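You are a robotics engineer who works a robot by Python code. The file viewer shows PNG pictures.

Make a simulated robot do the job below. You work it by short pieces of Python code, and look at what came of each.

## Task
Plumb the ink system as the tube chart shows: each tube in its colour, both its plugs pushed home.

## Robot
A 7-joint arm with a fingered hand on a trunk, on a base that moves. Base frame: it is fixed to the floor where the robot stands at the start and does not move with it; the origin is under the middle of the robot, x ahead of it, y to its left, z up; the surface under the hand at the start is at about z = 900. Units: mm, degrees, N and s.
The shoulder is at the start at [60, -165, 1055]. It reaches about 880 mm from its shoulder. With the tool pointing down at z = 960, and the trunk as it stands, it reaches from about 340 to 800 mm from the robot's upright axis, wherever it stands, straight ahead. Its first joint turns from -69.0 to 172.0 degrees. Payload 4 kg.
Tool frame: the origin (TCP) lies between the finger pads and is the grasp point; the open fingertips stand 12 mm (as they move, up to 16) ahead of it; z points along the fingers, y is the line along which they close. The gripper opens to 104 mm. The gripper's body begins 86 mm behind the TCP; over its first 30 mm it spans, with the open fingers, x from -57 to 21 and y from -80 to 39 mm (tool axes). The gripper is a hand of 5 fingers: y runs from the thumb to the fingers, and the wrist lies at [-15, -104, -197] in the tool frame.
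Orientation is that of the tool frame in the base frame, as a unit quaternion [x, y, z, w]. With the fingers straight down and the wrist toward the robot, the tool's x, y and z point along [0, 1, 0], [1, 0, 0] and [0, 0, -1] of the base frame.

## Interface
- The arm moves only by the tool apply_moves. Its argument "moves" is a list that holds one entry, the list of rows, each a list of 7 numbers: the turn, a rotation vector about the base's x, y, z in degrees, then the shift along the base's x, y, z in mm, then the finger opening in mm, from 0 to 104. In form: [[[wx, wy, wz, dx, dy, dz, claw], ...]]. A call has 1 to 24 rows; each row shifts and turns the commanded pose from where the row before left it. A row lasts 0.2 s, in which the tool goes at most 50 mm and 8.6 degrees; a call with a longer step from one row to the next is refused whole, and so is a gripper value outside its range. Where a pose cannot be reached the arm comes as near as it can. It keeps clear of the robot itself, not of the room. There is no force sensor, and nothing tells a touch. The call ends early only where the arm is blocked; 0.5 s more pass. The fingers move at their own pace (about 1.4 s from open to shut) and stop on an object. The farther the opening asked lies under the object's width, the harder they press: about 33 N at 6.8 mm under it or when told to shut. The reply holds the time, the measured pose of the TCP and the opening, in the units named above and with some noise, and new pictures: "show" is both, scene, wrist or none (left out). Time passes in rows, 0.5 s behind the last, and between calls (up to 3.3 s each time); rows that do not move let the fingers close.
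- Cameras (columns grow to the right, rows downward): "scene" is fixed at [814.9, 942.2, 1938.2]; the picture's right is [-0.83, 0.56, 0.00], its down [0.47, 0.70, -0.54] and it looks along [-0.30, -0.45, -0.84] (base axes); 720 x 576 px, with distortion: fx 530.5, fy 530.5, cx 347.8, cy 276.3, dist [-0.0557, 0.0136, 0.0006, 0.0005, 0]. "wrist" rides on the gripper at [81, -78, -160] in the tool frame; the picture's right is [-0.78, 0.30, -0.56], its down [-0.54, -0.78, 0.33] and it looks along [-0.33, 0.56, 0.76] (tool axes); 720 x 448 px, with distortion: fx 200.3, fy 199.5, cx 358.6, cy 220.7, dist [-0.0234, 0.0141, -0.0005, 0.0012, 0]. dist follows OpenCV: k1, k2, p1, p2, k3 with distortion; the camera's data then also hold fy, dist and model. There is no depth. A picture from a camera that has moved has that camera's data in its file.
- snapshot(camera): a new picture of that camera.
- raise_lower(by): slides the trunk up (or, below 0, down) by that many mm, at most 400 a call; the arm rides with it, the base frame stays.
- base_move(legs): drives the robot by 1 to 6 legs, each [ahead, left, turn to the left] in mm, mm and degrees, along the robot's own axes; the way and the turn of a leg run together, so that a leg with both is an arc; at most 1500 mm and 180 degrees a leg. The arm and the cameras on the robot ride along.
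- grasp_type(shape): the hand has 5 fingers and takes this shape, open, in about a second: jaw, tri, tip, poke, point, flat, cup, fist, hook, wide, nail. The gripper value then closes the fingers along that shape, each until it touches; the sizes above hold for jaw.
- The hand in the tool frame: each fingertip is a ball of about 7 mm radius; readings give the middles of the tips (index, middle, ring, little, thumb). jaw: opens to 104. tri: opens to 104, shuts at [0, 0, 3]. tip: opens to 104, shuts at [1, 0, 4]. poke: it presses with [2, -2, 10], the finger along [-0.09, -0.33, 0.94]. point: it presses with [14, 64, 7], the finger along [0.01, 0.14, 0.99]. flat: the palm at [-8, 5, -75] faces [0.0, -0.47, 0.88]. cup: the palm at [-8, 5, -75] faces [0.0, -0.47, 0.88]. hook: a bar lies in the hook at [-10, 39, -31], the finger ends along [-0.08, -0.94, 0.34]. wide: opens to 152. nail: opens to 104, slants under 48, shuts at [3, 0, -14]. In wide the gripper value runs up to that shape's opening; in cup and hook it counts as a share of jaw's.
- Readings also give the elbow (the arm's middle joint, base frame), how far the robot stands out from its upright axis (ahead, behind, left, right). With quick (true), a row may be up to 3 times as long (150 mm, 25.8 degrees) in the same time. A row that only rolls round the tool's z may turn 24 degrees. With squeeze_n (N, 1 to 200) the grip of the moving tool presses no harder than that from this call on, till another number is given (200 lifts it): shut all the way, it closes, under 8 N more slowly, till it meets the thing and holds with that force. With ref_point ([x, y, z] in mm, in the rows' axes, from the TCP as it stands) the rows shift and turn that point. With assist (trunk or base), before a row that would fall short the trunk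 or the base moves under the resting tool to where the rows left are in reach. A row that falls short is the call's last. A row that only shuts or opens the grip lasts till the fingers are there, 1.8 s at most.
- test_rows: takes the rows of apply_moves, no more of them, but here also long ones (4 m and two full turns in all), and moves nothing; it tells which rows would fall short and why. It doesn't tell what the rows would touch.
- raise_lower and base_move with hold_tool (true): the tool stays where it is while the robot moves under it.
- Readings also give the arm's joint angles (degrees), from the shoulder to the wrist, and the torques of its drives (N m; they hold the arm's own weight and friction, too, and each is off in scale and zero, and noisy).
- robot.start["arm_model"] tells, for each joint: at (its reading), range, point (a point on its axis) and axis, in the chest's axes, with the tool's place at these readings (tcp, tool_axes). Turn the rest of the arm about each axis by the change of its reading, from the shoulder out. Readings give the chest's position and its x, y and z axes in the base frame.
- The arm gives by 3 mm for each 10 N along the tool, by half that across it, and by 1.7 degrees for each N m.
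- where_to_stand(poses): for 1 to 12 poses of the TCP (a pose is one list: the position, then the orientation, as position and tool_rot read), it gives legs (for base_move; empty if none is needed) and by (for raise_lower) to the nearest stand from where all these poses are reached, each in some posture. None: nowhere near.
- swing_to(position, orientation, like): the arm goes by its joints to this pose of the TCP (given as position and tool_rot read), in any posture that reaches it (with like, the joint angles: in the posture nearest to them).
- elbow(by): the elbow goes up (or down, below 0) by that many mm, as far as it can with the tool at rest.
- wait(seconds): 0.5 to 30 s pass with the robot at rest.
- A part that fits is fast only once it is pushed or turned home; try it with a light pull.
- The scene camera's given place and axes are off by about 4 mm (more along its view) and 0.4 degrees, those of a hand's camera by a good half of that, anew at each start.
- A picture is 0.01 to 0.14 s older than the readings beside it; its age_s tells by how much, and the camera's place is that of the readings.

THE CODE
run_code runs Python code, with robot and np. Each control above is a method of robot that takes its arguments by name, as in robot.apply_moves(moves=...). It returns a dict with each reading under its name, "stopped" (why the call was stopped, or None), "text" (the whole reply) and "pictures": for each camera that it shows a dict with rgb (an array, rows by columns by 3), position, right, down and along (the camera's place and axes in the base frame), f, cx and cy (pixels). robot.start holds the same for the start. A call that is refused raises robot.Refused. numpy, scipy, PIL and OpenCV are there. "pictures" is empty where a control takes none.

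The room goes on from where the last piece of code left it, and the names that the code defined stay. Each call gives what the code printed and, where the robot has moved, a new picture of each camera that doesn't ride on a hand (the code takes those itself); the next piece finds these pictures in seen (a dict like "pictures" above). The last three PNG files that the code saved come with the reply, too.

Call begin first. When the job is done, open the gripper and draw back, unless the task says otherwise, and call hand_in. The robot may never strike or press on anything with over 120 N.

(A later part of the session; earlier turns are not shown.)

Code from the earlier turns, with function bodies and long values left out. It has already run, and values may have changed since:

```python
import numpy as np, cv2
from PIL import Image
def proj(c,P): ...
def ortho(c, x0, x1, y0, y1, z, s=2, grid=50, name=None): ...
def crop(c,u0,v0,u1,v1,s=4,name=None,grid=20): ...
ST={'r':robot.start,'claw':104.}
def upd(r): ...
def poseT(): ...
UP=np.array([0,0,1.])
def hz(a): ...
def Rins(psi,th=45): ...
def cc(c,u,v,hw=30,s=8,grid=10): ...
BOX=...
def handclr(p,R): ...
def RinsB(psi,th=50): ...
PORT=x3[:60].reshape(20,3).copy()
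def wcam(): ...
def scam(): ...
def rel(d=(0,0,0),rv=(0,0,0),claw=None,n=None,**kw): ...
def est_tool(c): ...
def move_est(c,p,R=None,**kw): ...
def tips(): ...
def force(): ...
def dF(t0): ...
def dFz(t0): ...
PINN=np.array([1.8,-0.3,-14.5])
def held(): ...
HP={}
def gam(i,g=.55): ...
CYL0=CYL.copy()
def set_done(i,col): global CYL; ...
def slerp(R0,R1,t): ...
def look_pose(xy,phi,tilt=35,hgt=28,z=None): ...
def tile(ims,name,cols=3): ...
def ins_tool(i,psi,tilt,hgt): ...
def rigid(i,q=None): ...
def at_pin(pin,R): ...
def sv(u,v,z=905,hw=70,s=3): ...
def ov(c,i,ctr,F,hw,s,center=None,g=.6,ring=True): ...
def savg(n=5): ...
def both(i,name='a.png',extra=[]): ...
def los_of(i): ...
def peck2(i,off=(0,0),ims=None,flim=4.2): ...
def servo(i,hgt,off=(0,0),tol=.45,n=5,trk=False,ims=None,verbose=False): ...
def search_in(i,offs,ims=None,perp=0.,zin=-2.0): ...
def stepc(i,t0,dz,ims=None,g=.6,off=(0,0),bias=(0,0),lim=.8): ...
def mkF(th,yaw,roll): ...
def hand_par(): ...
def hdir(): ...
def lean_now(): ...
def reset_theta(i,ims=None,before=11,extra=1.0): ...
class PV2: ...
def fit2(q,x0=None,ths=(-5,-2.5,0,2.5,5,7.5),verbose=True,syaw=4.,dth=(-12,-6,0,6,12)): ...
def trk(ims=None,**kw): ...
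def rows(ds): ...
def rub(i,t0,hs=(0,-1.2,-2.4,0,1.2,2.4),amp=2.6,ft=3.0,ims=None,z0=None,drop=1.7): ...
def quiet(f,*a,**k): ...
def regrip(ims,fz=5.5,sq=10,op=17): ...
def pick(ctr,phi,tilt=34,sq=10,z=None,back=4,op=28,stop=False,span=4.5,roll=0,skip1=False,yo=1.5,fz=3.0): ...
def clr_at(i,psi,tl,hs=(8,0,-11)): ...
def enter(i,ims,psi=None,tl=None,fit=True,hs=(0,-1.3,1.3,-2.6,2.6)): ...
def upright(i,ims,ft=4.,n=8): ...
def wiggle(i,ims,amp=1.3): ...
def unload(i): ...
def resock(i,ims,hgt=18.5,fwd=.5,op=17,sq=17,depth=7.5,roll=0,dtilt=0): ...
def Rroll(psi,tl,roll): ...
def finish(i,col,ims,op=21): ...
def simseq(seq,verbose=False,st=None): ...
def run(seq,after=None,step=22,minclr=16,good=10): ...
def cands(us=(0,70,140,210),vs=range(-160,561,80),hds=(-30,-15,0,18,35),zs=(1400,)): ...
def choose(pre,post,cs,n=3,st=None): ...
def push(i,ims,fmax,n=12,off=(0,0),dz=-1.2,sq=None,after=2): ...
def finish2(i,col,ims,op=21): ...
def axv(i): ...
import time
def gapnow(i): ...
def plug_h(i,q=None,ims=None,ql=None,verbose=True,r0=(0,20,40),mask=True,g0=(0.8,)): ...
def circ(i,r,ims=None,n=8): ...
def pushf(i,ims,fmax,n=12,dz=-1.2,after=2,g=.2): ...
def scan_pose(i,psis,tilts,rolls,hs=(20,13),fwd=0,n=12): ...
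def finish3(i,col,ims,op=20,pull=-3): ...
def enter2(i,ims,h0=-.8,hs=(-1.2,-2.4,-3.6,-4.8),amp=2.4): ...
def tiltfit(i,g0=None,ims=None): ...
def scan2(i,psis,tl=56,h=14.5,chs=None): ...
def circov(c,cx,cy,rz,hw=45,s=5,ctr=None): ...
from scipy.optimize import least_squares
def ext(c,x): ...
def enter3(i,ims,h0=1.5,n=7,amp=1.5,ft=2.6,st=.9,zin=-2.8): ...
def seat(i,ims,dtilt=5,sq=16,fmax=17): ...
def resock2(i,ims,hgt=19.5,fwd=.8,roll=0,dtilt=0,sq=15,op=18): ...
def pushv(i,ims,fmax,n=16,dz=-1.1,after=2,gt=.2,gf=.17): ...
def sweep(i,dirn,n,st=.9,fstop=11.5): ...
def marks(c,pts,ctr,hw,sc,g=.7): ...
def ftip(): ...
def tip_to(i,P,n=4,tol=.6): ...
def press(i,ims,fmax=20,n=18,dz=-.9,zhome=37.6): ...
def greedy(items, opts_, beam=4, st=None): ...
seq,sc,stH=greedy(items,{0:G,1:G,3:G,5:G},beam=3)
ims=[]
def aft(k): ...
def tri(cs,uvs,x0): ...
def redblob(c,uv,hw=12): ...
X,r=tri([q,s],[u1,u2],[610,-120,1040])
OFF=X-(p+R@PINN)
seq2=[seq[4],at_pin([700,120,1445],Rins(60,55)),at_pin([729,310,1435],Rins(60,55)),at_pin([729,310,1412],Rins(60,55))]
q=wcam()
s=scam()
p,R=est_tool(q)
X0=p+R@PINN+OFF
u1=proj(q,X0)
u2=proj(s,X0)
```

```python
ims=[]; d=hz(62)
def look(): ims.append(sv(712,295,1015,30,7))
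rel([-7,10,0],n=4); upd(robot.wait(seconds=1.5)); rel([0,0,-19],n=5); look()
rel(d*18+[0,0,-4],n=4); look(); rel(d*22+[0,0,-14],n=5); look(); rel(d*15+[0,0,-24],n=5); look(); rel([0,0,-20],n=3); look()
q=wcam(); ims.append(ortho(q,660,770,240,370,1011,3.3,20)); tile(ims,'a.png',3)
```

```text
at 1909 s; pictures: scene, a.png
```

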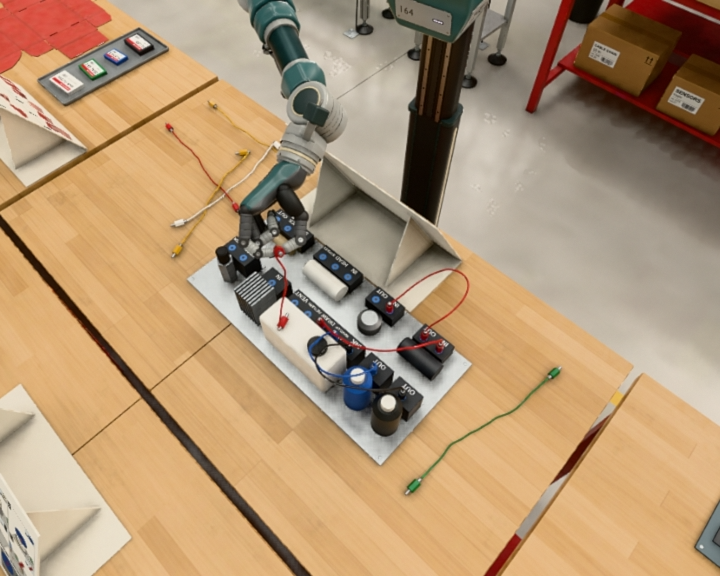

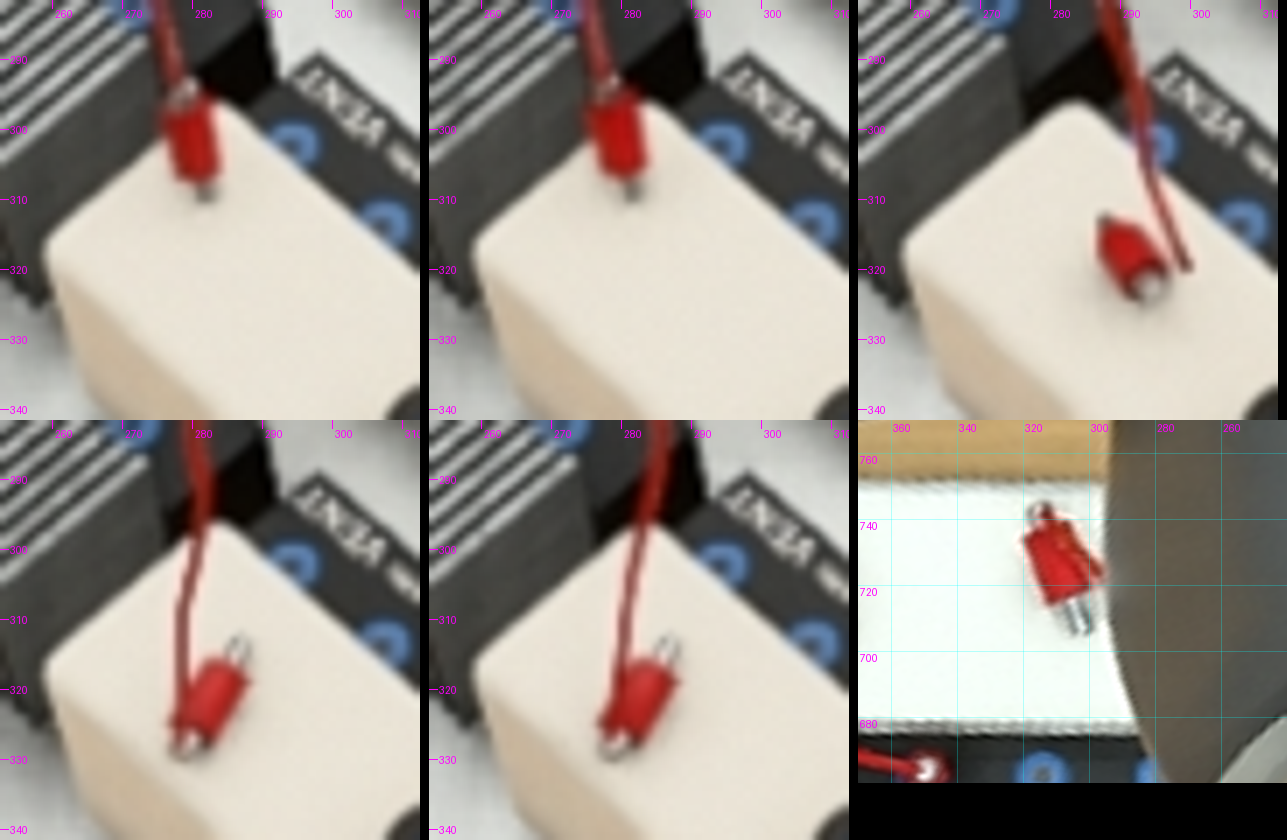

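```python
CYL0[6]=[571,399.5,23,944]; set_done(12,'red')
O={0:[Rins(p,t) for p in (10,25,40) for t in (40,55)],1:[Rins(p,t) for p in (-35,-20,-5) for t in (15,30,45)],3:[RinsB(p,t) for p in (105,120,135) for t in (-10,5,20)],4:[RinsB(p,t) for p in (75,90,100) for t in (20,35)],5:[RinsB(70,42)]}
items=[[700,370,1270],[650,380,1220],[('b',u,v,h,1400) for u in (20,90,140) for v in (160,240,320) for h in (20,35)],[590,385,1170],[550,385,1110],[535,382,1040]]
seq,sc,stH=greedy(items,O,beam=4); seq+=[ins_tool(13,68,56,26)]; print(sc); print(simseq(seq,verbose=True)[0])
print([ (float(np.degrees(np.arctan2(-s[1][1,0]*s[1][2,2]+s[1][1,2]*s[1][2,0],-s[1][0,0]*s[1][2,2]+s[1][0,2]*s[1][2,0])).round()),float(np.degrees(np.arccos(-s[1][2,2])).round())) for s in seq if not isinstance(s[0],str)])
for ps in (62,68,74): clr_at(13,ps,56,hs=(0,-11))
```

```text
-101.0
   [ 700.  370. 1270.] q[  96.   -8. -110.   58. -139.   71.  -16.] clr 156 fing 239 marg 15 j6 56 err 0.1 score 18.8
   [ 650.  380. 1220.] q[  80.  -22.  -81.   38. -163.   95.  -22.] clr 140 fing 222 marg 1 j6 77 err 14.2 score -100.0
-98.81161553365227
[(40.0, 55.0), (-5.0, 45.0), (-45.0, 10.0), (-80.0, 35.0), (-110.0, 42.0), (-112.0, 56.0)]
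   62 56 0 fing [16, 16, 19, 36, 40, 35, 30, 44, 58, 58, 75, 60, 21, 35, 38, 46, 51] rest 23.0 chart 17.0 4
   62 56 -11 fing [5, 5, 8, 27, 30, 27, 24, 35, 48, 48, 66, 49, 12, 24, 28, 35, 41] rest 12.0 chart 14.0 4
   68 56 0 fing [16, 16, 19, 36, 39, 38, 32, 46, 59, 58, 76, 60, 20, 35, 38, 46, 51] rest 23.0 chart 18.0 4
   68 56 -11 fing [5, 5, 9, 28, 29, 27, 24, 38, 50, 49, 68, 49, 11, 25, 28, 35, 40] rest 12.0 chart 15.0 4
   74 56 0 fing [16, 16, 19, 36, 39, 38, 33, 48, 60, 59, 78, 60, 19, 36, 38, 46, 51] rest 23.0 chart 19.0 3
   74 56 -11 fing [5, 5, 9, 28, 28, 28, 24, 40, 51, 49, 69, 49, 9, 25, 27, 35, 40] rest 13.0 chart 17.0 3
at 1909 s; pictures: none, as the robot has not moved
```

```python
O={1:[Rins(p,t) for p in (10,25,40) for t in (40,55)],2:[Rins(p,t) for p in (-35,-20,-5,10) for t in (15,30,45)],4:[RinsB(p,t) for p in (105,120,135,150) for t in (-10,5,20)],5:[RinsB(p,t) for p in (75,90,105) for t in (20,35)],6:[RinsB(72,42)]}
items=[[('b',u,v,h,1400) for u in (0,70,140) for v in (240,320,400) for h in (10,22,35)],[700,370,1270],[650,380,1220],[('b',u,v,h,1400) for u in (20,90,140) for v in (240,320,400) for h in (20,35)],[590,385,1170],[555,385,1110],[540,382,1040]]
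seq,sc,stH=greedy(items,O,beam=8); seq+=[ins_tool(13,70,56,26)]; print(sc); print(simseq(seq,verbose=True)[0])
```

```text
5.3262801044510075
   ('b', 0, 400, 10, 1400) q[ 108.   47. -113.   90. -133.   36.  -47.] clr 228 fing 0 marg 23 j6 36 err 0.3 score 23.1
   [ 700.  370. 1270.] q[ 108.   39. -115.   98. -133.   68.  -33.] clr 199 fing 247 marg 29 j6 44 err 0.0 score 23.4
   [ 650.  380. 1220.] q[ 104.   21. -114.   80. -105.   98.  -29.] clr 170 fing 202 marg 17 j6 74 err 0.0 score 21.3
   ('b', 20, 400, 20, 1400) q[ 107.   36. -116.   93. -105.  101.  -22.] clr 170 fing 0 marg 14 j6 98 err 0.0 score 17.6
   [ 590.  385. 1170.] q[  98.   31. -112.   81.  -84.  112.   11.] clr 90 fing 176 marg 3 j6 104 err 0.0 score 5.2
   [ 555.  385. 1110.] q[  84.   43. -100.   72.  -55.   98.   25.] clr 66 fing 136 marg 4 j6 98 err 0.0 score 6.1
   [ 540.  382. 1040.] q[ 66.  60. -93.  83. -40.  64.  21.] clr 51 fing 72 marg 22 j6 64 err 0.0 score 23.0
   [528. 386. 993.] q[ 52.  60. -87.  79. -28.  60.  -2.] clr 4 fing 30 marg 54 j6 60 err 0.0 score 2.8
3.1168469206258145
at 1909 s; pictures: none, as the robot has not moved
```

```python
def anneal(mk,x0,sig,lo=None,hi=None,n=120,seed=0,st=None):
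    rg=np.random.default_rng(seed); x=np.array(x0,float); sig=np.array(sig,float); s=simseq(mk(x),st=st)[0]; t=time.time()
    for k in range(n):
        y=x+sig*rg.normal(size=len(x))*(rg.random(len(x))<.45)*(1-.6*k/n)
        if lo is not None: y=np.clip(y,lo,hi)
        s2=simseq(mk(y),st=st)[0]
        if s2>s: x,s=y,s2
        if s>23.3 or time.time()-t>60: break
    print('score',round(s,1),x.round().tolist(),k); return x
Ra=poseT()[1]; Rb=RinsB(74,42)
def mk(x):
    Rm=RinsB(x[6],x[7])
    return [('b',x[0],x[1],x[2],1400),at_pin([700,372,1270],slerp(Ra,Rm,.4)),at_pin([650,380,1215],slerp(Ra,Rm,.75)),at_pin([600,385,1165],Rm),('b',x[3],x[4],x[5],1400),at_pin([560,385,1105],slerp(Rm,Rb,.55)),at_pin([540,382,1040],Rb),ins_tool(13,70,56,26),ins_tool(13,70,56,-8)]
x=anneal(mk,[70,240,35,100,260,35,140,10],[50,60,8,50,60,8,15,15],[-150,-165,-30,-150,-165,-30,60,-60],[210,555,35,210,555,35,240,60])
seq=mk(x)[:-1]; print(simseq(mk(x),verbose=True)[0])
```

```text
score 8.9 [106.0, 228.0, 35.0, 45.0, 148.0, 35.0, 97.0, 36.0] 119
   ('b', np.float64(106.09348047395719), np.float64(228.2171226772035), np.float64(34.802145106116726), 1400) q[ 114.   65. -115.  120. -146.   69.  -26.] clr 216 fing 0 marg 18 j6 47 err 0.3 score 22.8
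   [ 700.  372. 1270.] q[ 109.   50. -105.  103.  -97.   91.    3.] clr 217 fing 236 marg 23 j6 73 err 0.0 score 23.3
   [ 650.  380. 1215.] q[ 98.  49. -99.  87. -62.  91.  24.] clr 170 fing 195 marg 22 j6 91 err 0.0 score 23.3
   [ 600.  385. 1165.] q[ 86.  56. -97.  87. -41.  77.  36.] clr 105 fing 157 marg 26 j6 77 err 0.0 score 23.4
   ('b', np.float64(44.553911072763036), np.float64(147.69578191082093), np.float64(35.0), 1400) q[ 85.  37. -96.  59. -39.  86.  31.] clr 105 fing 0 marg 29 j6 77 err 0.0 score 23.4
   [ 560.  385. 1105.] q[ 78.  46. -96.  78. -40.  62.  38.] clr 70 fing 128 marg 42 j6 62 err 0.0 score 23.4
   [ 540.  382. 1040.] q[ 70.  49. -97.  85. -41.  44.  37.] clr 50 fing 72 marg 50 j6 44 err 0.0 score 23.3
   [528. 386. 993.] q[ 52.  50. -85.  84. -33.  34.  14.] clr 26 fing 30 marg 55 j6 34 err 0.1 score 12.7
   [528. 386. 959.] q[ 48.  47. -83.  79. -31.  36.   9.] clr 16 fing 8 marg 64 j6 36 err 0.0 score 8.5
8.93270954156977
at 1909 s; pictures: none, as the robot has not moved
```

```python
ims=[]
def aft(k):
    if k in (2,5): ims.append(crop(scam(),240,200,460,380,2))
    print(k,ST['r']['opening'],end='; '); return held()
ok=run(seq,after=aft,minclr=14,good=8)
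q=trk(ims); print(rigid(13,q),lean_now()); tile(ims,'a.png',4); Image.fromarray(q['rgb']).resize((1440,896)).save('w.png')
```

```text
0 7.8; 1 7.8; 2 7.8; 3 7.7; 4 7.6; 5 7.8; 6 7.8; 7 7.9; t 1930.1 tcp [533.66 397.64 986.7 ] q [ 50.  50. -83.  86. -37.  33.  16.] elb [ 482.  -53. 1253.] open 7.9 clr [25. 32.] chest [  54.  145. 1404.]
  fit2 [(84, -5.0, 85), (81, -2.5, 82), (79, 0.0, 84), (76, 2.5, 92), (68, 5.0, 104), (65, 7.5, 110)]
  grip: along 4.0 shallow 1.3 theta 81.0 yaw -1.7 off flats 5
     tip [28.66 -2.55 -8.84]
[-3.01 -6.78 26.79] 24.92151498968823
at 1930 s; pictures: scene, a.png, w.png
```

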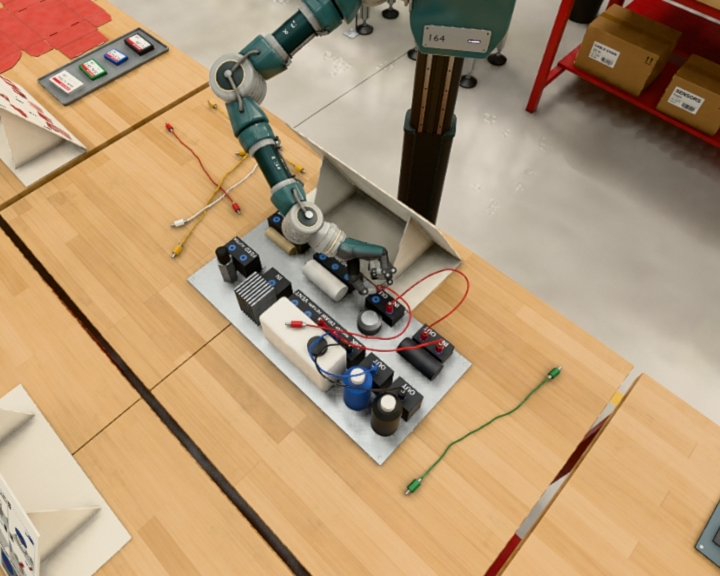

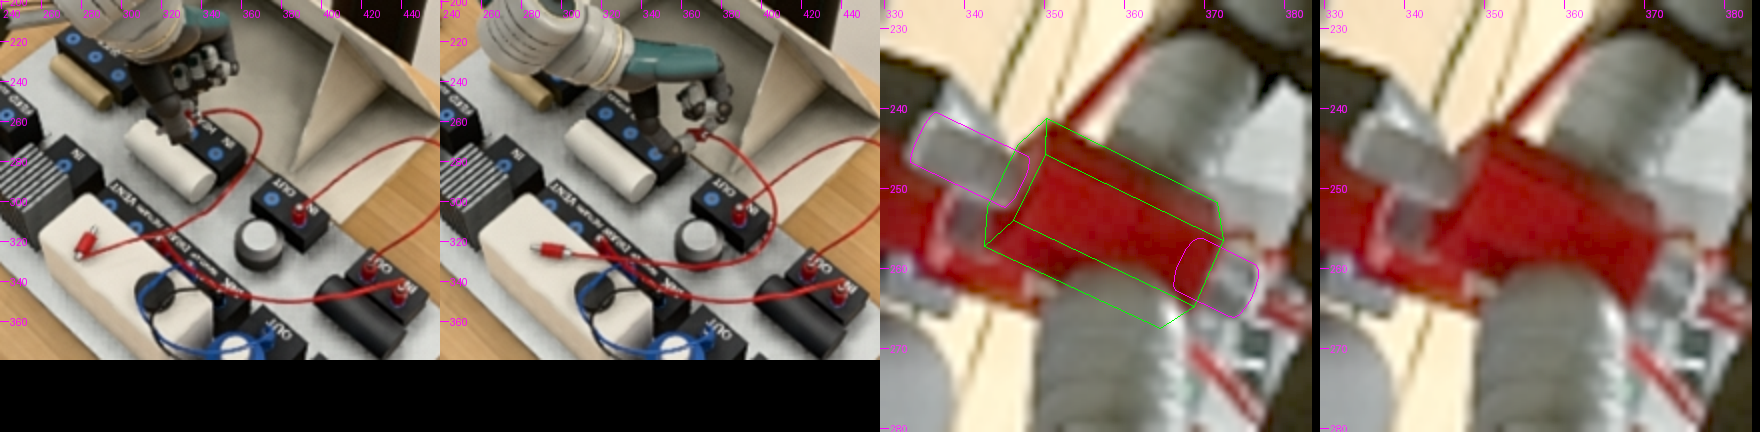

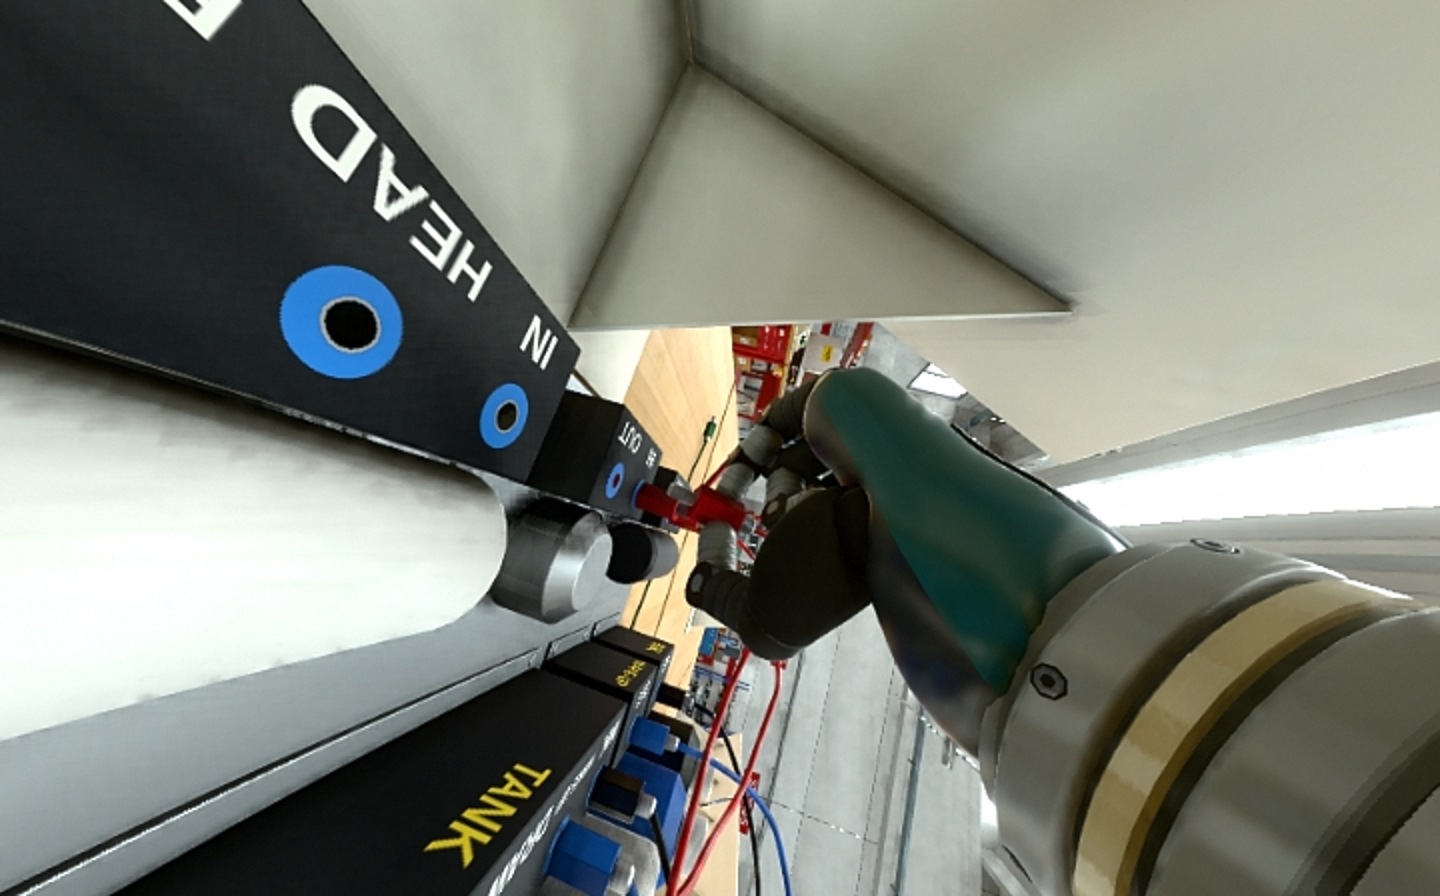

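```python
def edge_reset(i,edge_pt,nrm,ims,over=1.0,depth=5):
    # edge_pt: point on wall top edge, nrm: outward normal (xy) on which side the stem goes down
    edge_pt=np.array(edge_pt,float); nrm=np.r_[nrm,0.]; off=(edge_pt+nrm*8-PORT[i])[:2]; hz_=edge_pt[2]-PORT[i][2]
    servo(i,hz_+16,off,tol=1.5,n=4); servo(i,hz_+4,off,tol=1,n=3); t0=force()[0]; servo(i,hz_-depth+1,off,tol=1.2,n=3); print('  down',rigid(i)-np.r_[off,hz_],round(dFz(t0),1))
    ims.append(gam(cc(HP['ql'],355,254,27,8),.55)); h=hdir(); piv=HP['c']-4*HP['F'][:,0]
    for k in range(14):
        p,R=HP['p'],HP['R']; e=(p+R@piv-edge_pt)@nrm-3+over
        if e<.5: break
        rel(-h*min(3.0,e*.9+.2)/max(.5,h@nrm)); rigid(i); print('   ',round(e,1),dF(t0).round(1),end=';')
    print(); ims.append(gam(cc(HP['ql'],355,254,27,8),.55)); rel(h*2); rel([0,0,22],n=3)
    x=hand_par(); x[2]-=lean_now()+1; trk(ims,x0=x)
ims=[]; edge_reset(13,[531,322,941],[0,1],ims); print(rigid(13),lean_now()); tile(ims,'a.png',4)
```

```text
down [-0.66 -0.03 -4.32] 0.4
    16.6 [-0.6 -0.5  0.9];    13.8 [-0.5  0.2  0.9];    11.0 [-0.   0.1  0.9];    7.2 [-0.3  1.4 -0.1];    5.2 [ 0.3  2.4 -0.6];    2.4 [ 0.7  2.8 -0.4];
  fit2 [(82, -5.0, 88), (78, -2.5, 91), (75, 0.0, 97), (72, 2.5, 105), (64, 5.0, 113), (56, 7.5, 116)]
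  grip: along 4.4 shallow 0.4 theta 79.3 yaw -3.1 off flats 12
     tip [29.04 -3.36 -8.89]
[ -2.31 -65.46  17.72] 23.253993836544744
at 1939 s; pictures: scene, a.png
```

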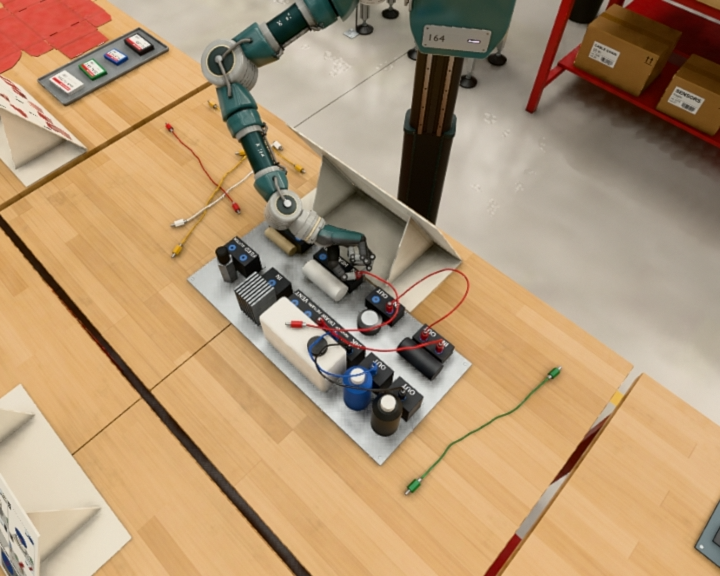

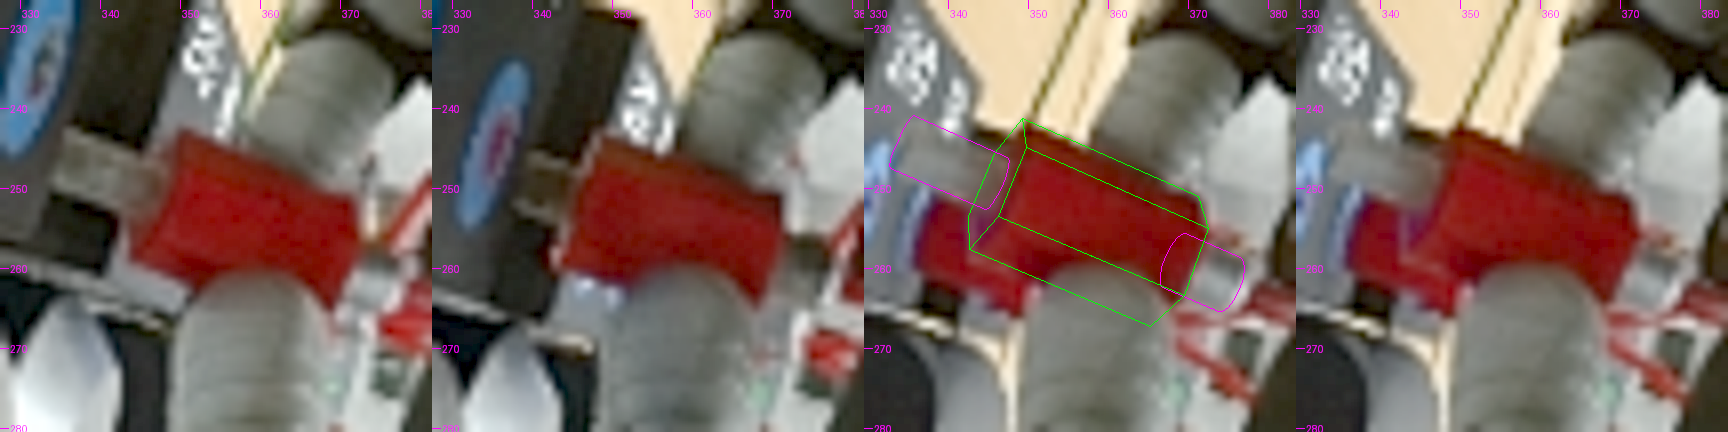

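```python
def edge_reset(i,edge_pt,nrm,ims,over=4.0,depth=5,sq=13,sq0=5):
    edge_pt=np.array(edge_pt,float); nrm=np.r_[nrm,0.]; off=(edge_pt+nrm*8-PORT[i])[:2]; hz_=edge_pt[2]-PORT[i][2]
    servo(i,hz_+14,off,tol=2,n=4); servo(i,hz_+4,off,tol=1,n=3); t0=force()[0]; servo(i,hz_-depth+1,off,tol=1.2,n=3); print('  down',rigid(i)-np.r_[off,hz_],round(dFz(t0),1))
    h=hdir(); piv=HP['c']-4*HP['F'][:,0]
    def to(over):
        for k in range(10):
            p,R=HP['p'],HP['R']; e=(p+R@piv-edge_pt)@nrm-3+over
            if e<.6: break
            rel(-h*min(4.0,e*.9+.2)/max(.5,h@nrm)); rigid(i)
        print('   at',round(e,1),dF(t0).round(1),tips()); ims.append(gam(cc(HP['ql'],355,254,27,8),.55))
    to(0); rel(claw=0,squeeze_n=sq0,n=3); to(over); rel(claw=0,squeeze_n=sq,n=3); rel(h*(over+2),n=2); rel([0,0,22],n=3)
    x=hand_par(); x[2]=60; trk(ims,x0=x)
ims=[]; edge_reset(13,[531,322,941],[0,1],ims); print(rigid(13),lean_now(),tips()); tile(ims,'a.png',4)
```

```text
down [-0.01 -0.66 -3.91] 0.3
   at -0.7 [-0.2  2.7 -0.7] (7.7, [4.8, 9.9, -13.9], [0.3, -13.7, -14.9])
   at -0.4 [ 0.3  2.1 -0.9] (7.9, [3.9, 9.7, -13.0], [2.5, -14.3, -13.5])
  fit2 [(68, -5.0, 82), (63, -2.5, 89), (59, 0.0, 97), (53, 2.5, 98), (49, 5.0, 104), (45, 7.5, 113)]
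  grip: along 4.3 shallow 1.6 theta 67.5 yaw -4.5 off flats 14
     tip [26.78 -3.92 -2.66]
[ -0.92 -58.78  16.35] 11.595610184762684 (6.5, [3.5, 10.0, -12.3], [0.9, -14.1, -15.5])
at 1951 s; pictures: scene, a.png
```

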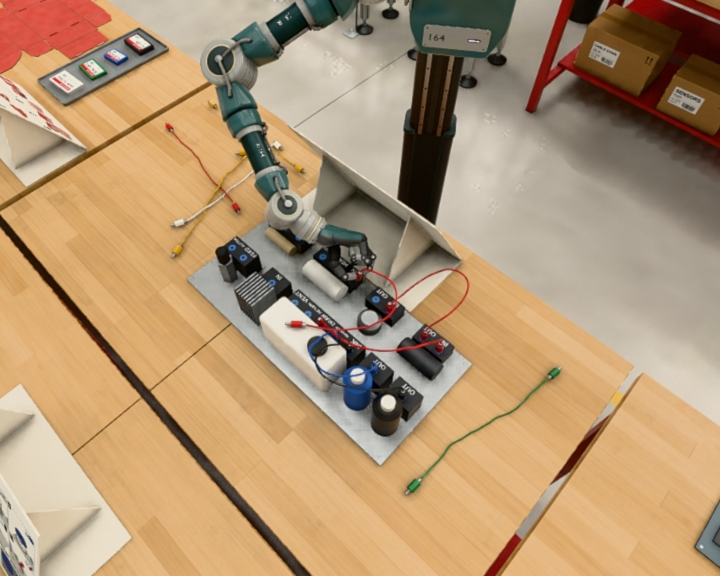

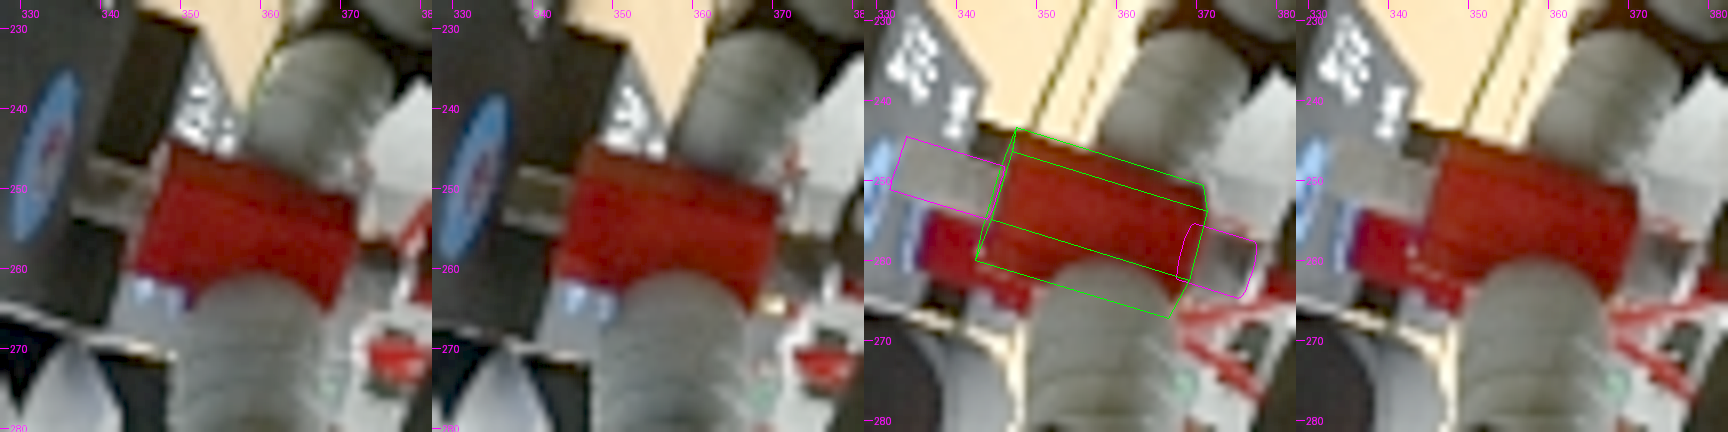

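```python
ims=[]; rel([0,0,14]); move_est(wcam(),*ins_tool(13,72,58,36)); rel(); trk(ims,syaw=2.5); move_est(wcam(),*ins_tool(13,72,58,12)); rel()
ok=enter3(13,ims,h0=1.5); print(ok); x,e=tiltfit(13,8.5,ims); print(x.round(1),round(e)); tile(ims,'a.png',5)
```

```text
fit2 [(67, -5.0, 105), (63, -2.5, 108), (59, 0.0, 119), (53, 2.5, 124), (48, 5.0, 134), (45, 7.5, 145)]
  grip: along 3.9 shallow 1.7 theta 63.3 yaw -2.4 off flats 8
     tip [25.56 -3.11 -1.05]
   [0.83 1.9  6.59] lean 5.0
  peck: contact los 2.7 perp -1.2 z -0.8 | end z -1.7 F 2.5
  h 1.6 y -0.3 z -2.4 F 2.0
  h 0.5 y 2.1 z -1.9 F 3.6
  h 0.1 y 2.8 z -1.6 F 5.2
  h -1.7 y -1.2 z -2.2 F 0.9
  h -2.7 y -0.8 z -3.3 F 3.2
True
[ 9.4  1.8 -1.5 67.9  0.3] 78
at 1970 s; pictures: scene, a.png
```

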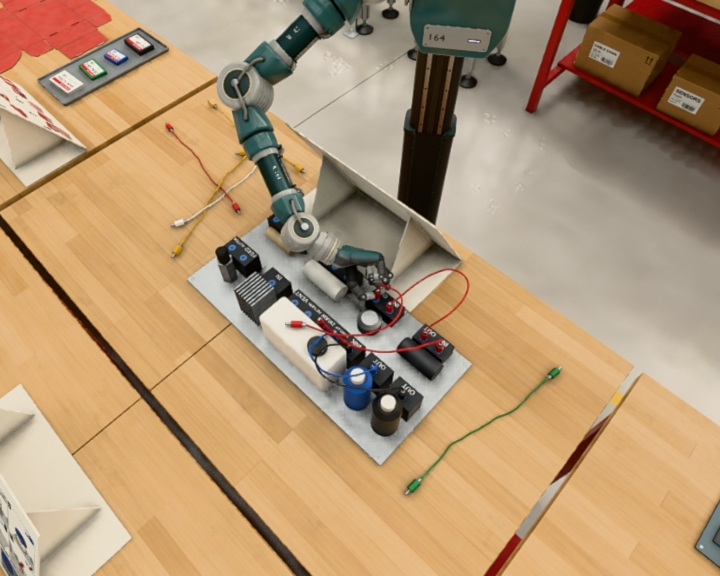

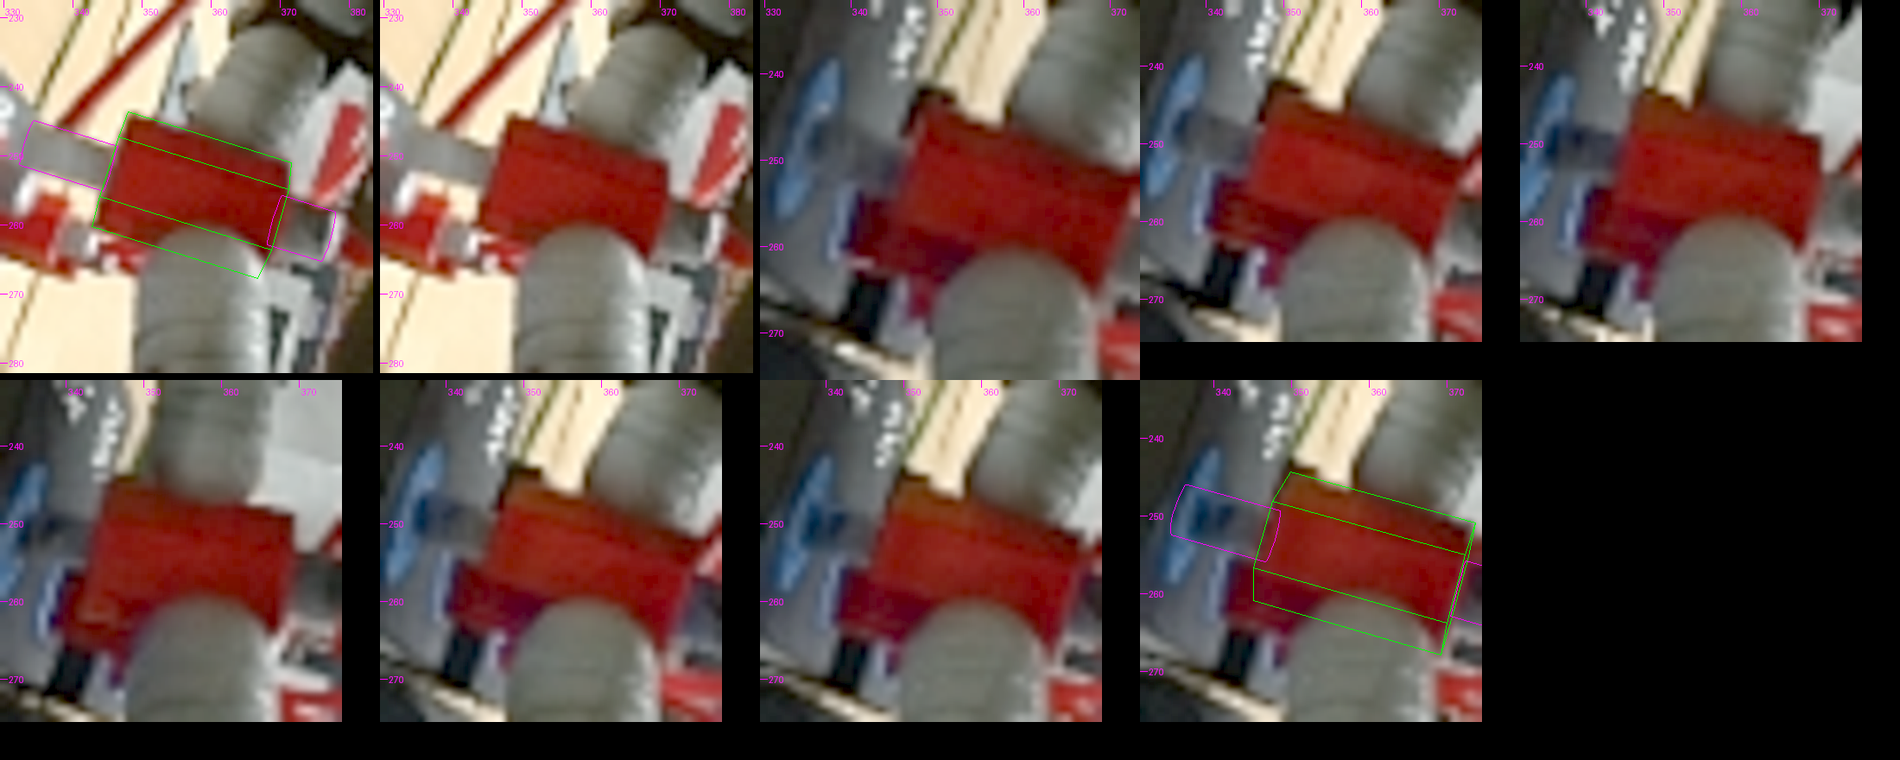

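```python
ims=[]; g=seat(13,ims,dtilt=3,sq=14); tile(ims[-15:],'a.png',5)
```

```text
F 2.9 z -4.4 [ 7.5  0.7  2.4 68.3  0.6] -0.5
  F 3.6 z -5.3 [ 6.7  0.9  0.7 67.5  0.7] 0.6
  F 4.8 z -6.1 [ 5.8  0.4  2.  67.9  0.2] -0.2
  F 4.7 z -6.2 [ 5.9 -0.4  2.3 67.5  0.2] -0.0
  F 5.9 z -6.5 [ 5.9  1.6  1.3 68.4  0.5] 0.1
  F 7.0 z -6.8 [ 5.7  0.9  2.2 66.3  0.5] -0.6
  F 6.3 z -7.0 gap 5.8 tilt -0.5 -3.8 e 67 [-0.4  0.3  6.2] op 7.7 ix 4.0 th 3.3
  F 7.6 z -7.0 gap 5.7 tilt 0.3 -3.4 e 66 [-0.8  0.2  7.6] op 7.7 ix 4.0 th 3.3
  F 9.1 z -7.9 gap 5.2 tilt 1.2 -1.2 e 64 [-0.3  0.4  9. ] op 7.8 ix 4.0 th 2.1
  F 9.7 z -8.8 gap 4.8 tilt 1.2 -2.1 e 51 [-0.8  1.2  9. ] op 7.8 ix 4.0 th 2.1
  F 9.9 z -8.9 gap 4.7 tilt 1.0 -1.6 e 55 [-0.9  0.3  9.8] op 7.8 ix 4.0 th 2.1
  F 11.3 z -9.7 gap 4.2 tilt 0.7 -1.1 e 57 [-0.9 -0.4 11.6] op 7.9 ix 4.0 th 1.7
  F 12.4 z -10.1 gap 4.0 tilt 0.6 -1.3 e 50 [-1.2  0.1 12.5] op 7.8 ix 4.0 th 1.7
  F 9.8 z -12.1 gap 2.0 tilt 1.0 -0.7 e 43 [-1.5 -0.2 10.2] op 7.7 ix 4.0 th 1.7
  F 9.9 z -13.6 gap 0.6 tilt 1.5 0.1 e 43 [-0.9 -0.8 10.5] op 7.7 ix 4.0 th 1.7
  HOME
  F 11.9 z -13.8 gap 0.3 tilt 1.3 -1.0 e 39 [-0.4  0.4 11.7] op 7.7 ix 3.9 th 1.7
  F 12.7 z -13.8 gap 0.3 tilt 1.1 -0.9 e 38 [-2.6 -0.9 13.6] op 8.1 ix 3.9 th 1.4
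at 1981 s; pictures: scene, a.png
```

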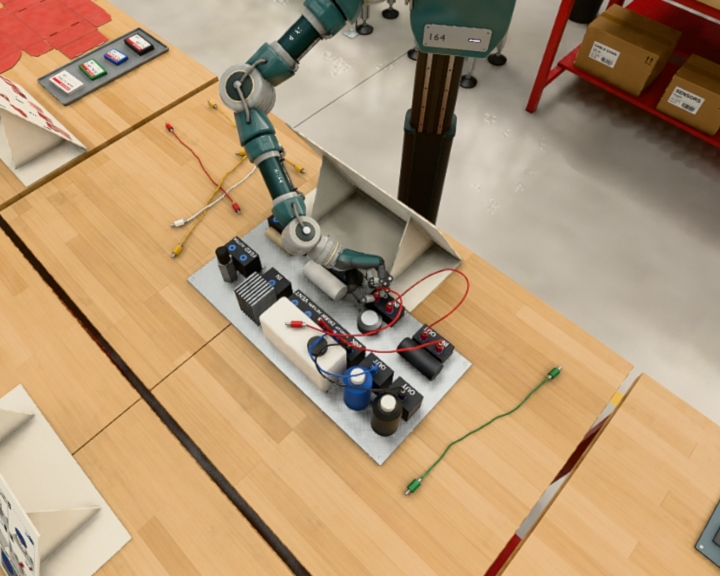

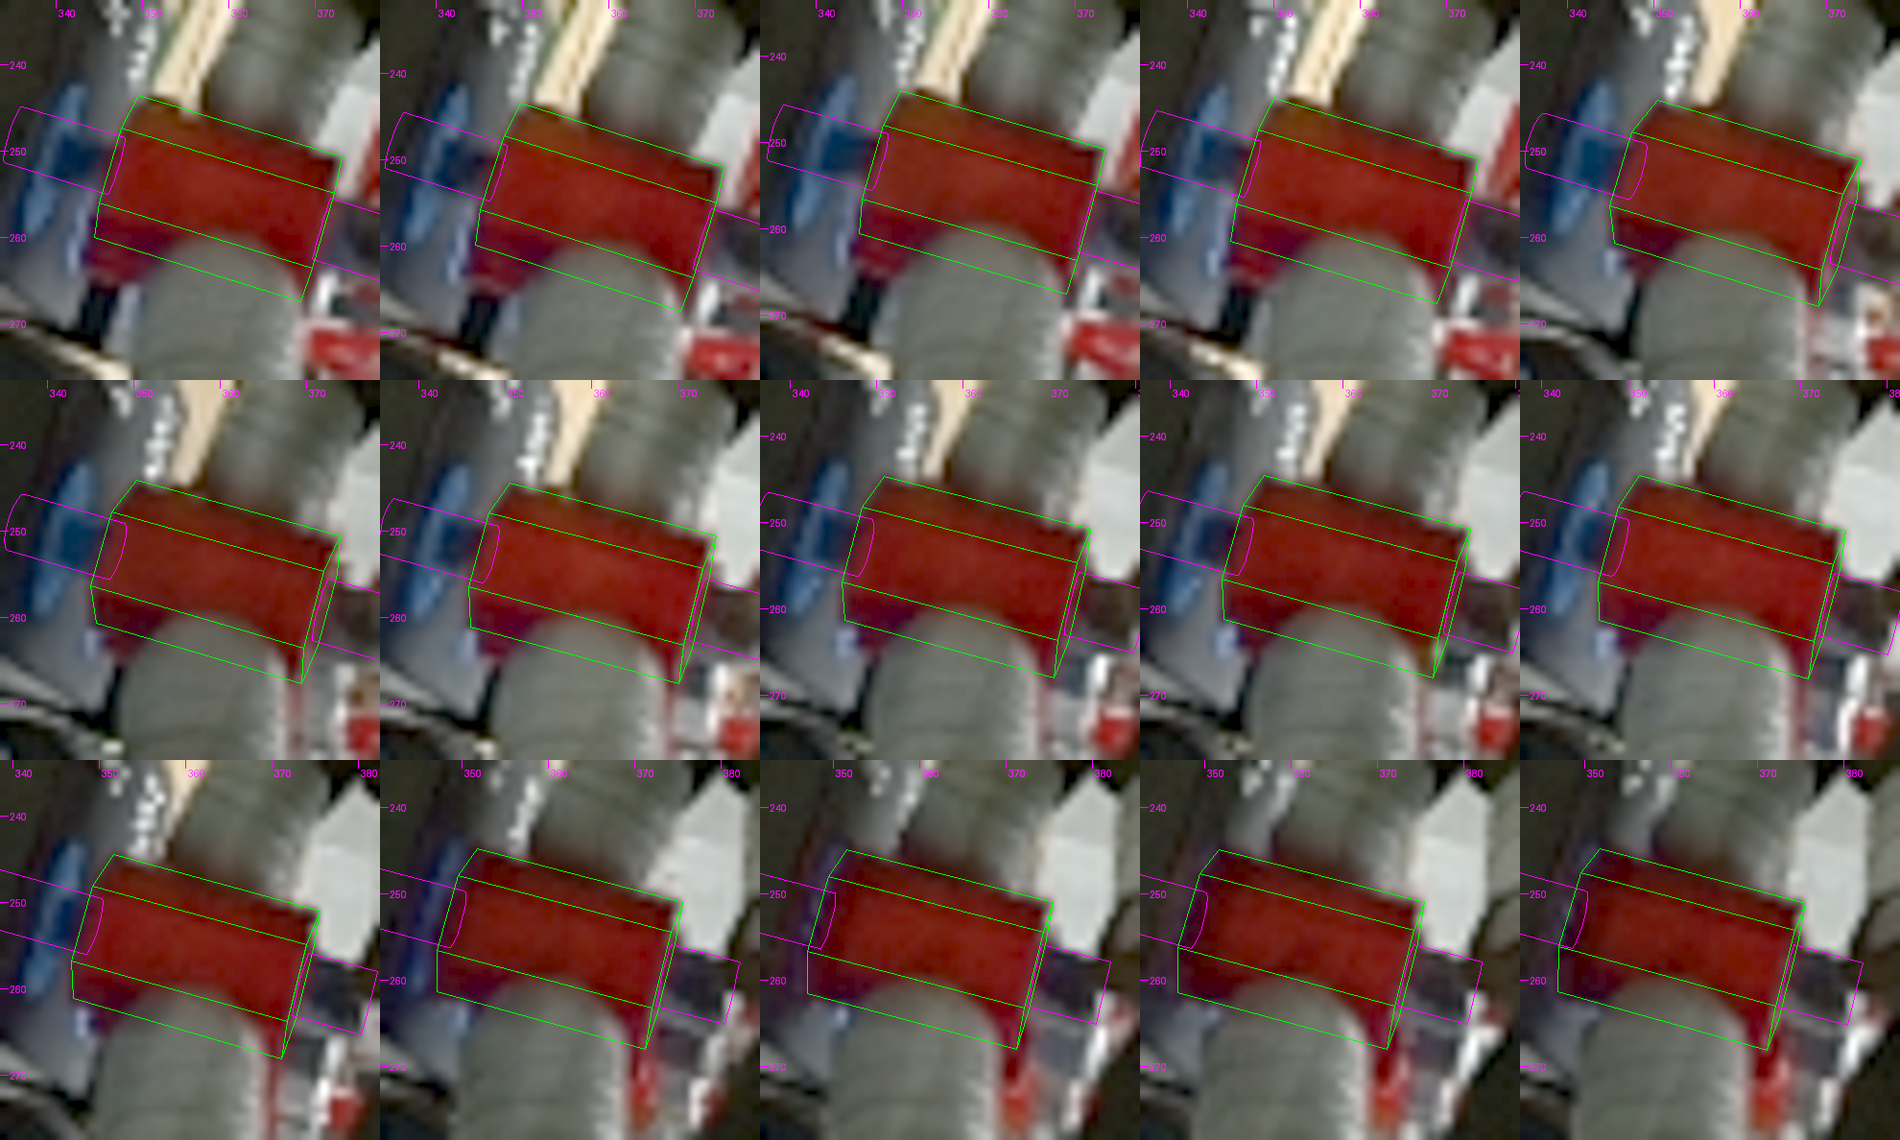

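```python
ims=[]; finish3(13,'red',ims,op=18); y=np.cross(UP,hdir()); rel(-hdir()*12-y*2+[0,0,5],n=3); q=wcam(); plug_h(13,q,ims=ims); plug_h(12,q,ims=ims)
seq=[at_pin([535,352,1000],RinsB(74,50)),at_pin([555,345,1070],RinsB(78,35)),at_pin([580,335,1150],RinsB(80,20))]; print(simseq(seq,verbose=True)[0]); ok=run(seq,minclr=12,good=8)
q=wcam(); s=savg(); ims.append(ortho(s,640,780,240,420,1011,3,20)); tile(ims,'a.png',4)
```

```text
unload [11.2, 6.7, 5.3, 0.8, -1.3, -4.7]
gap 101 [-0.1, 69.4, 0.1, -0.0]
gap 73 [-0.0, 4.8, 0.2, 0.2]
gap 112 [2.8, 6.2, -0.3, -0.3]
   [ 535.  352. 1000.] q[ 54.  52. -86.  84. -39.  42.  21.] clr 33 fing 32 marg 60 j6 42 err 0.1 score 16.0
   [ 555.  345. 1070.] q[ 73.  51. -94.  84. -46.  56.  44.] clr 53 fing 66 marg 53 j6 48 err 0.2 score 23.2
   [ 580.  335. 1150.] q[ 86.  47. -98.  78. -48.  75.  59.] clr 73 fing 120 marg 40 j6 62 err 0.0 score 23.4
16.44939319199818
t 1992.1 tcp [ 579.86  343.35 1133.  ] q [ 86.  47. -98.  79. -49.  74.  60.] elb [ 529.   -8. 1386.] open 18.0 clr [ 78. 157.] chest [  55.  147. 1405.]
at 1992 s; pictures: scene, a.png
```

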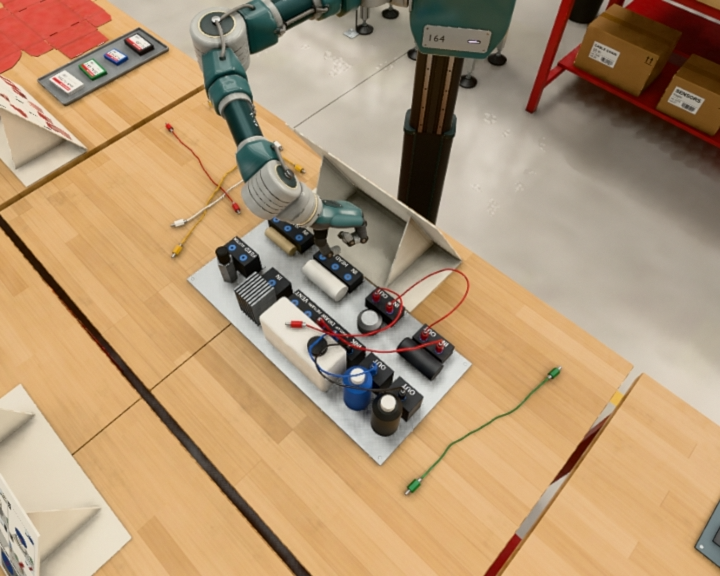

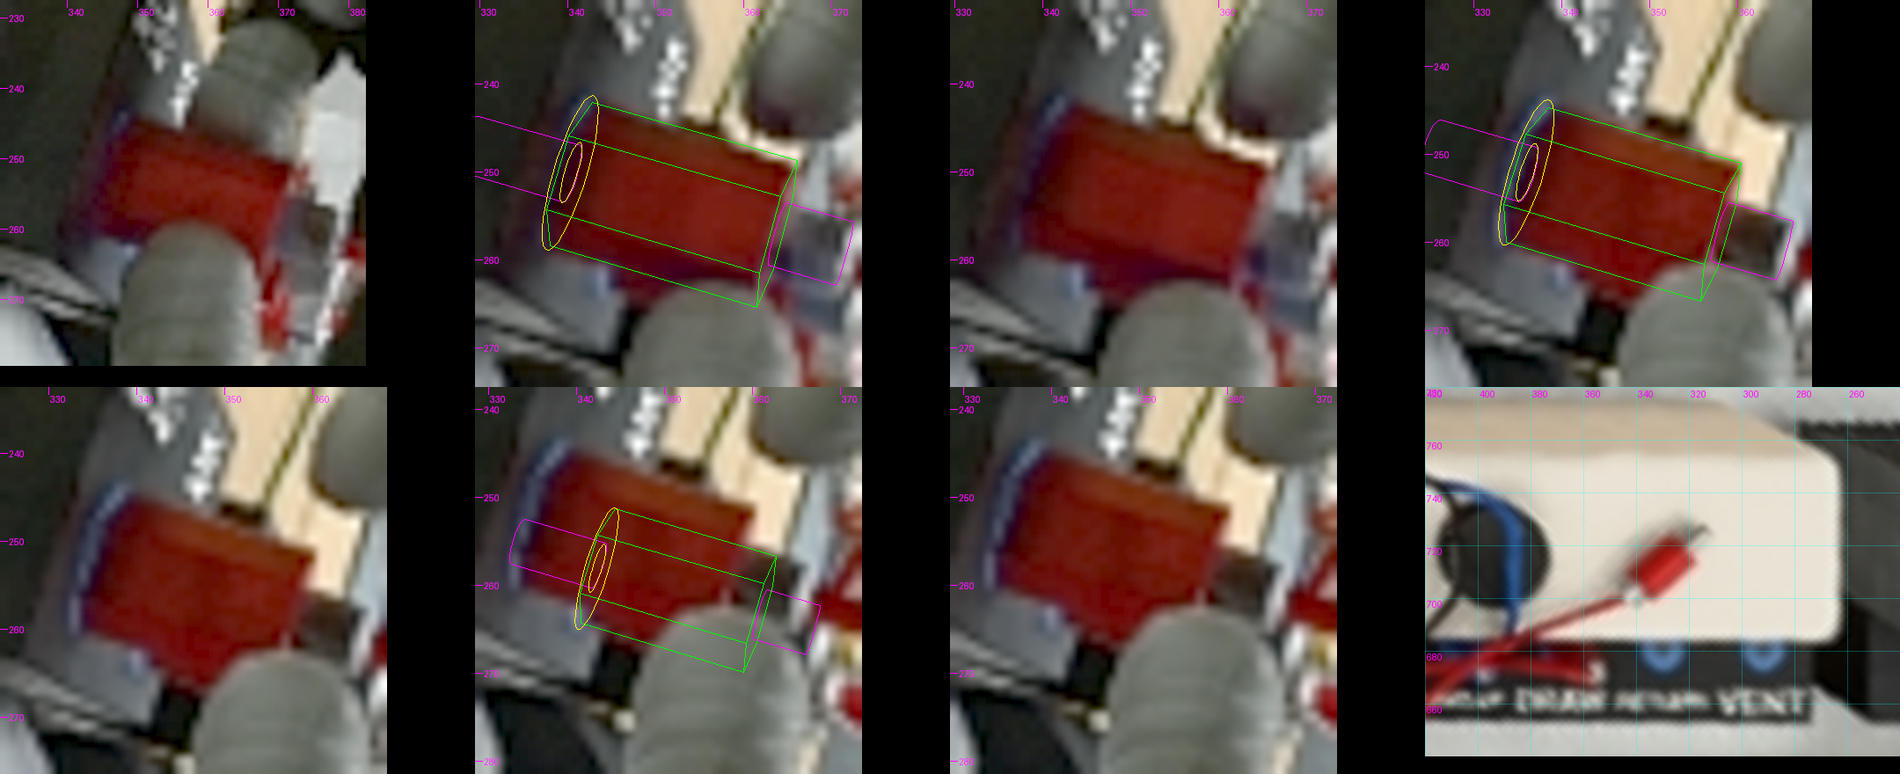

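```python
ZT=1010.6; lp=look_pose([711,329],-48,33,z=ZT); Ra=poseT()[1]; print(handclr(*lp)[0].round())
def mk(x):
    Rm=RinsB(x[3],x[4])
    return [('b',x[0],x[1],x[2],1400),at_pin([640,320,1170],slerp(Ra,Rm,.6)),at_pin([690,320,1130],Rm),(lp[0]+[0,0,40],lp[1]),lp,(lp[0]+[0,0,-28],lp[1])]
x=anneal(mk,[120,240,35,115,-10],[50,60,8,12,12],[-150,-165,-30,60,-60],[210,555,35,240,60],n=100); seq=mk(x)[:-1]; print(simseq(mk(x),verbose=True)[0])
```

```text
[ 28.  28.  32.  49.  64.  36.  35.  35.  37.  30.  54.  58.  25.  40.  45.  58.  49.  60.  78.  95. 107. 180. 185. 164.]
score 13.6 [210.0, 323.0, 32.0, 78.0, 60.0] 99
   ('b', np.float64(210.0), np.float64(323.31269211150385), np.float64(32.128504200559384), 1400) q[  87.   81. -102.  125.  -57.   67.   67.] clr 79 fing 0 marg 19 j6 67 err 0.1 score 23.2
   [ 640.  320. 1170.] q[  85.   91. -101.  116.  -40.   64.   32.] clr 99 fing 155 marg 21 j6 64 err 0.0 score 23.3
   [ 690.  320. 1130.] q[  79.   86. -107.  101.  -20.   62.   -1.] clr 120 fing 119 marg 35 j6 62 err 0.1 score 23.3
   [ 718.  341. 1079.] q[  91.   33. -123.   89.  -81.  105.   55.] clr 108 fing 61 marg 10 j6 63 err 0.0 score 13.2
   [ 718.  341. 1039.] q[  86.   31. -124.   85.  -83.  102.   55.] clr 68 fing 25 marg 13 j6 102 err 0.0 score 17.2
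   [ 718.  341. 1011.] q[  83.   29. -125.   81.  -84.   99.   54.] clr 40 fing 0 marg 16 j6 99 err 0.0 score 19.1
13.623675209998718
at 1992 s; pictures: none, as the robot has not moved
```

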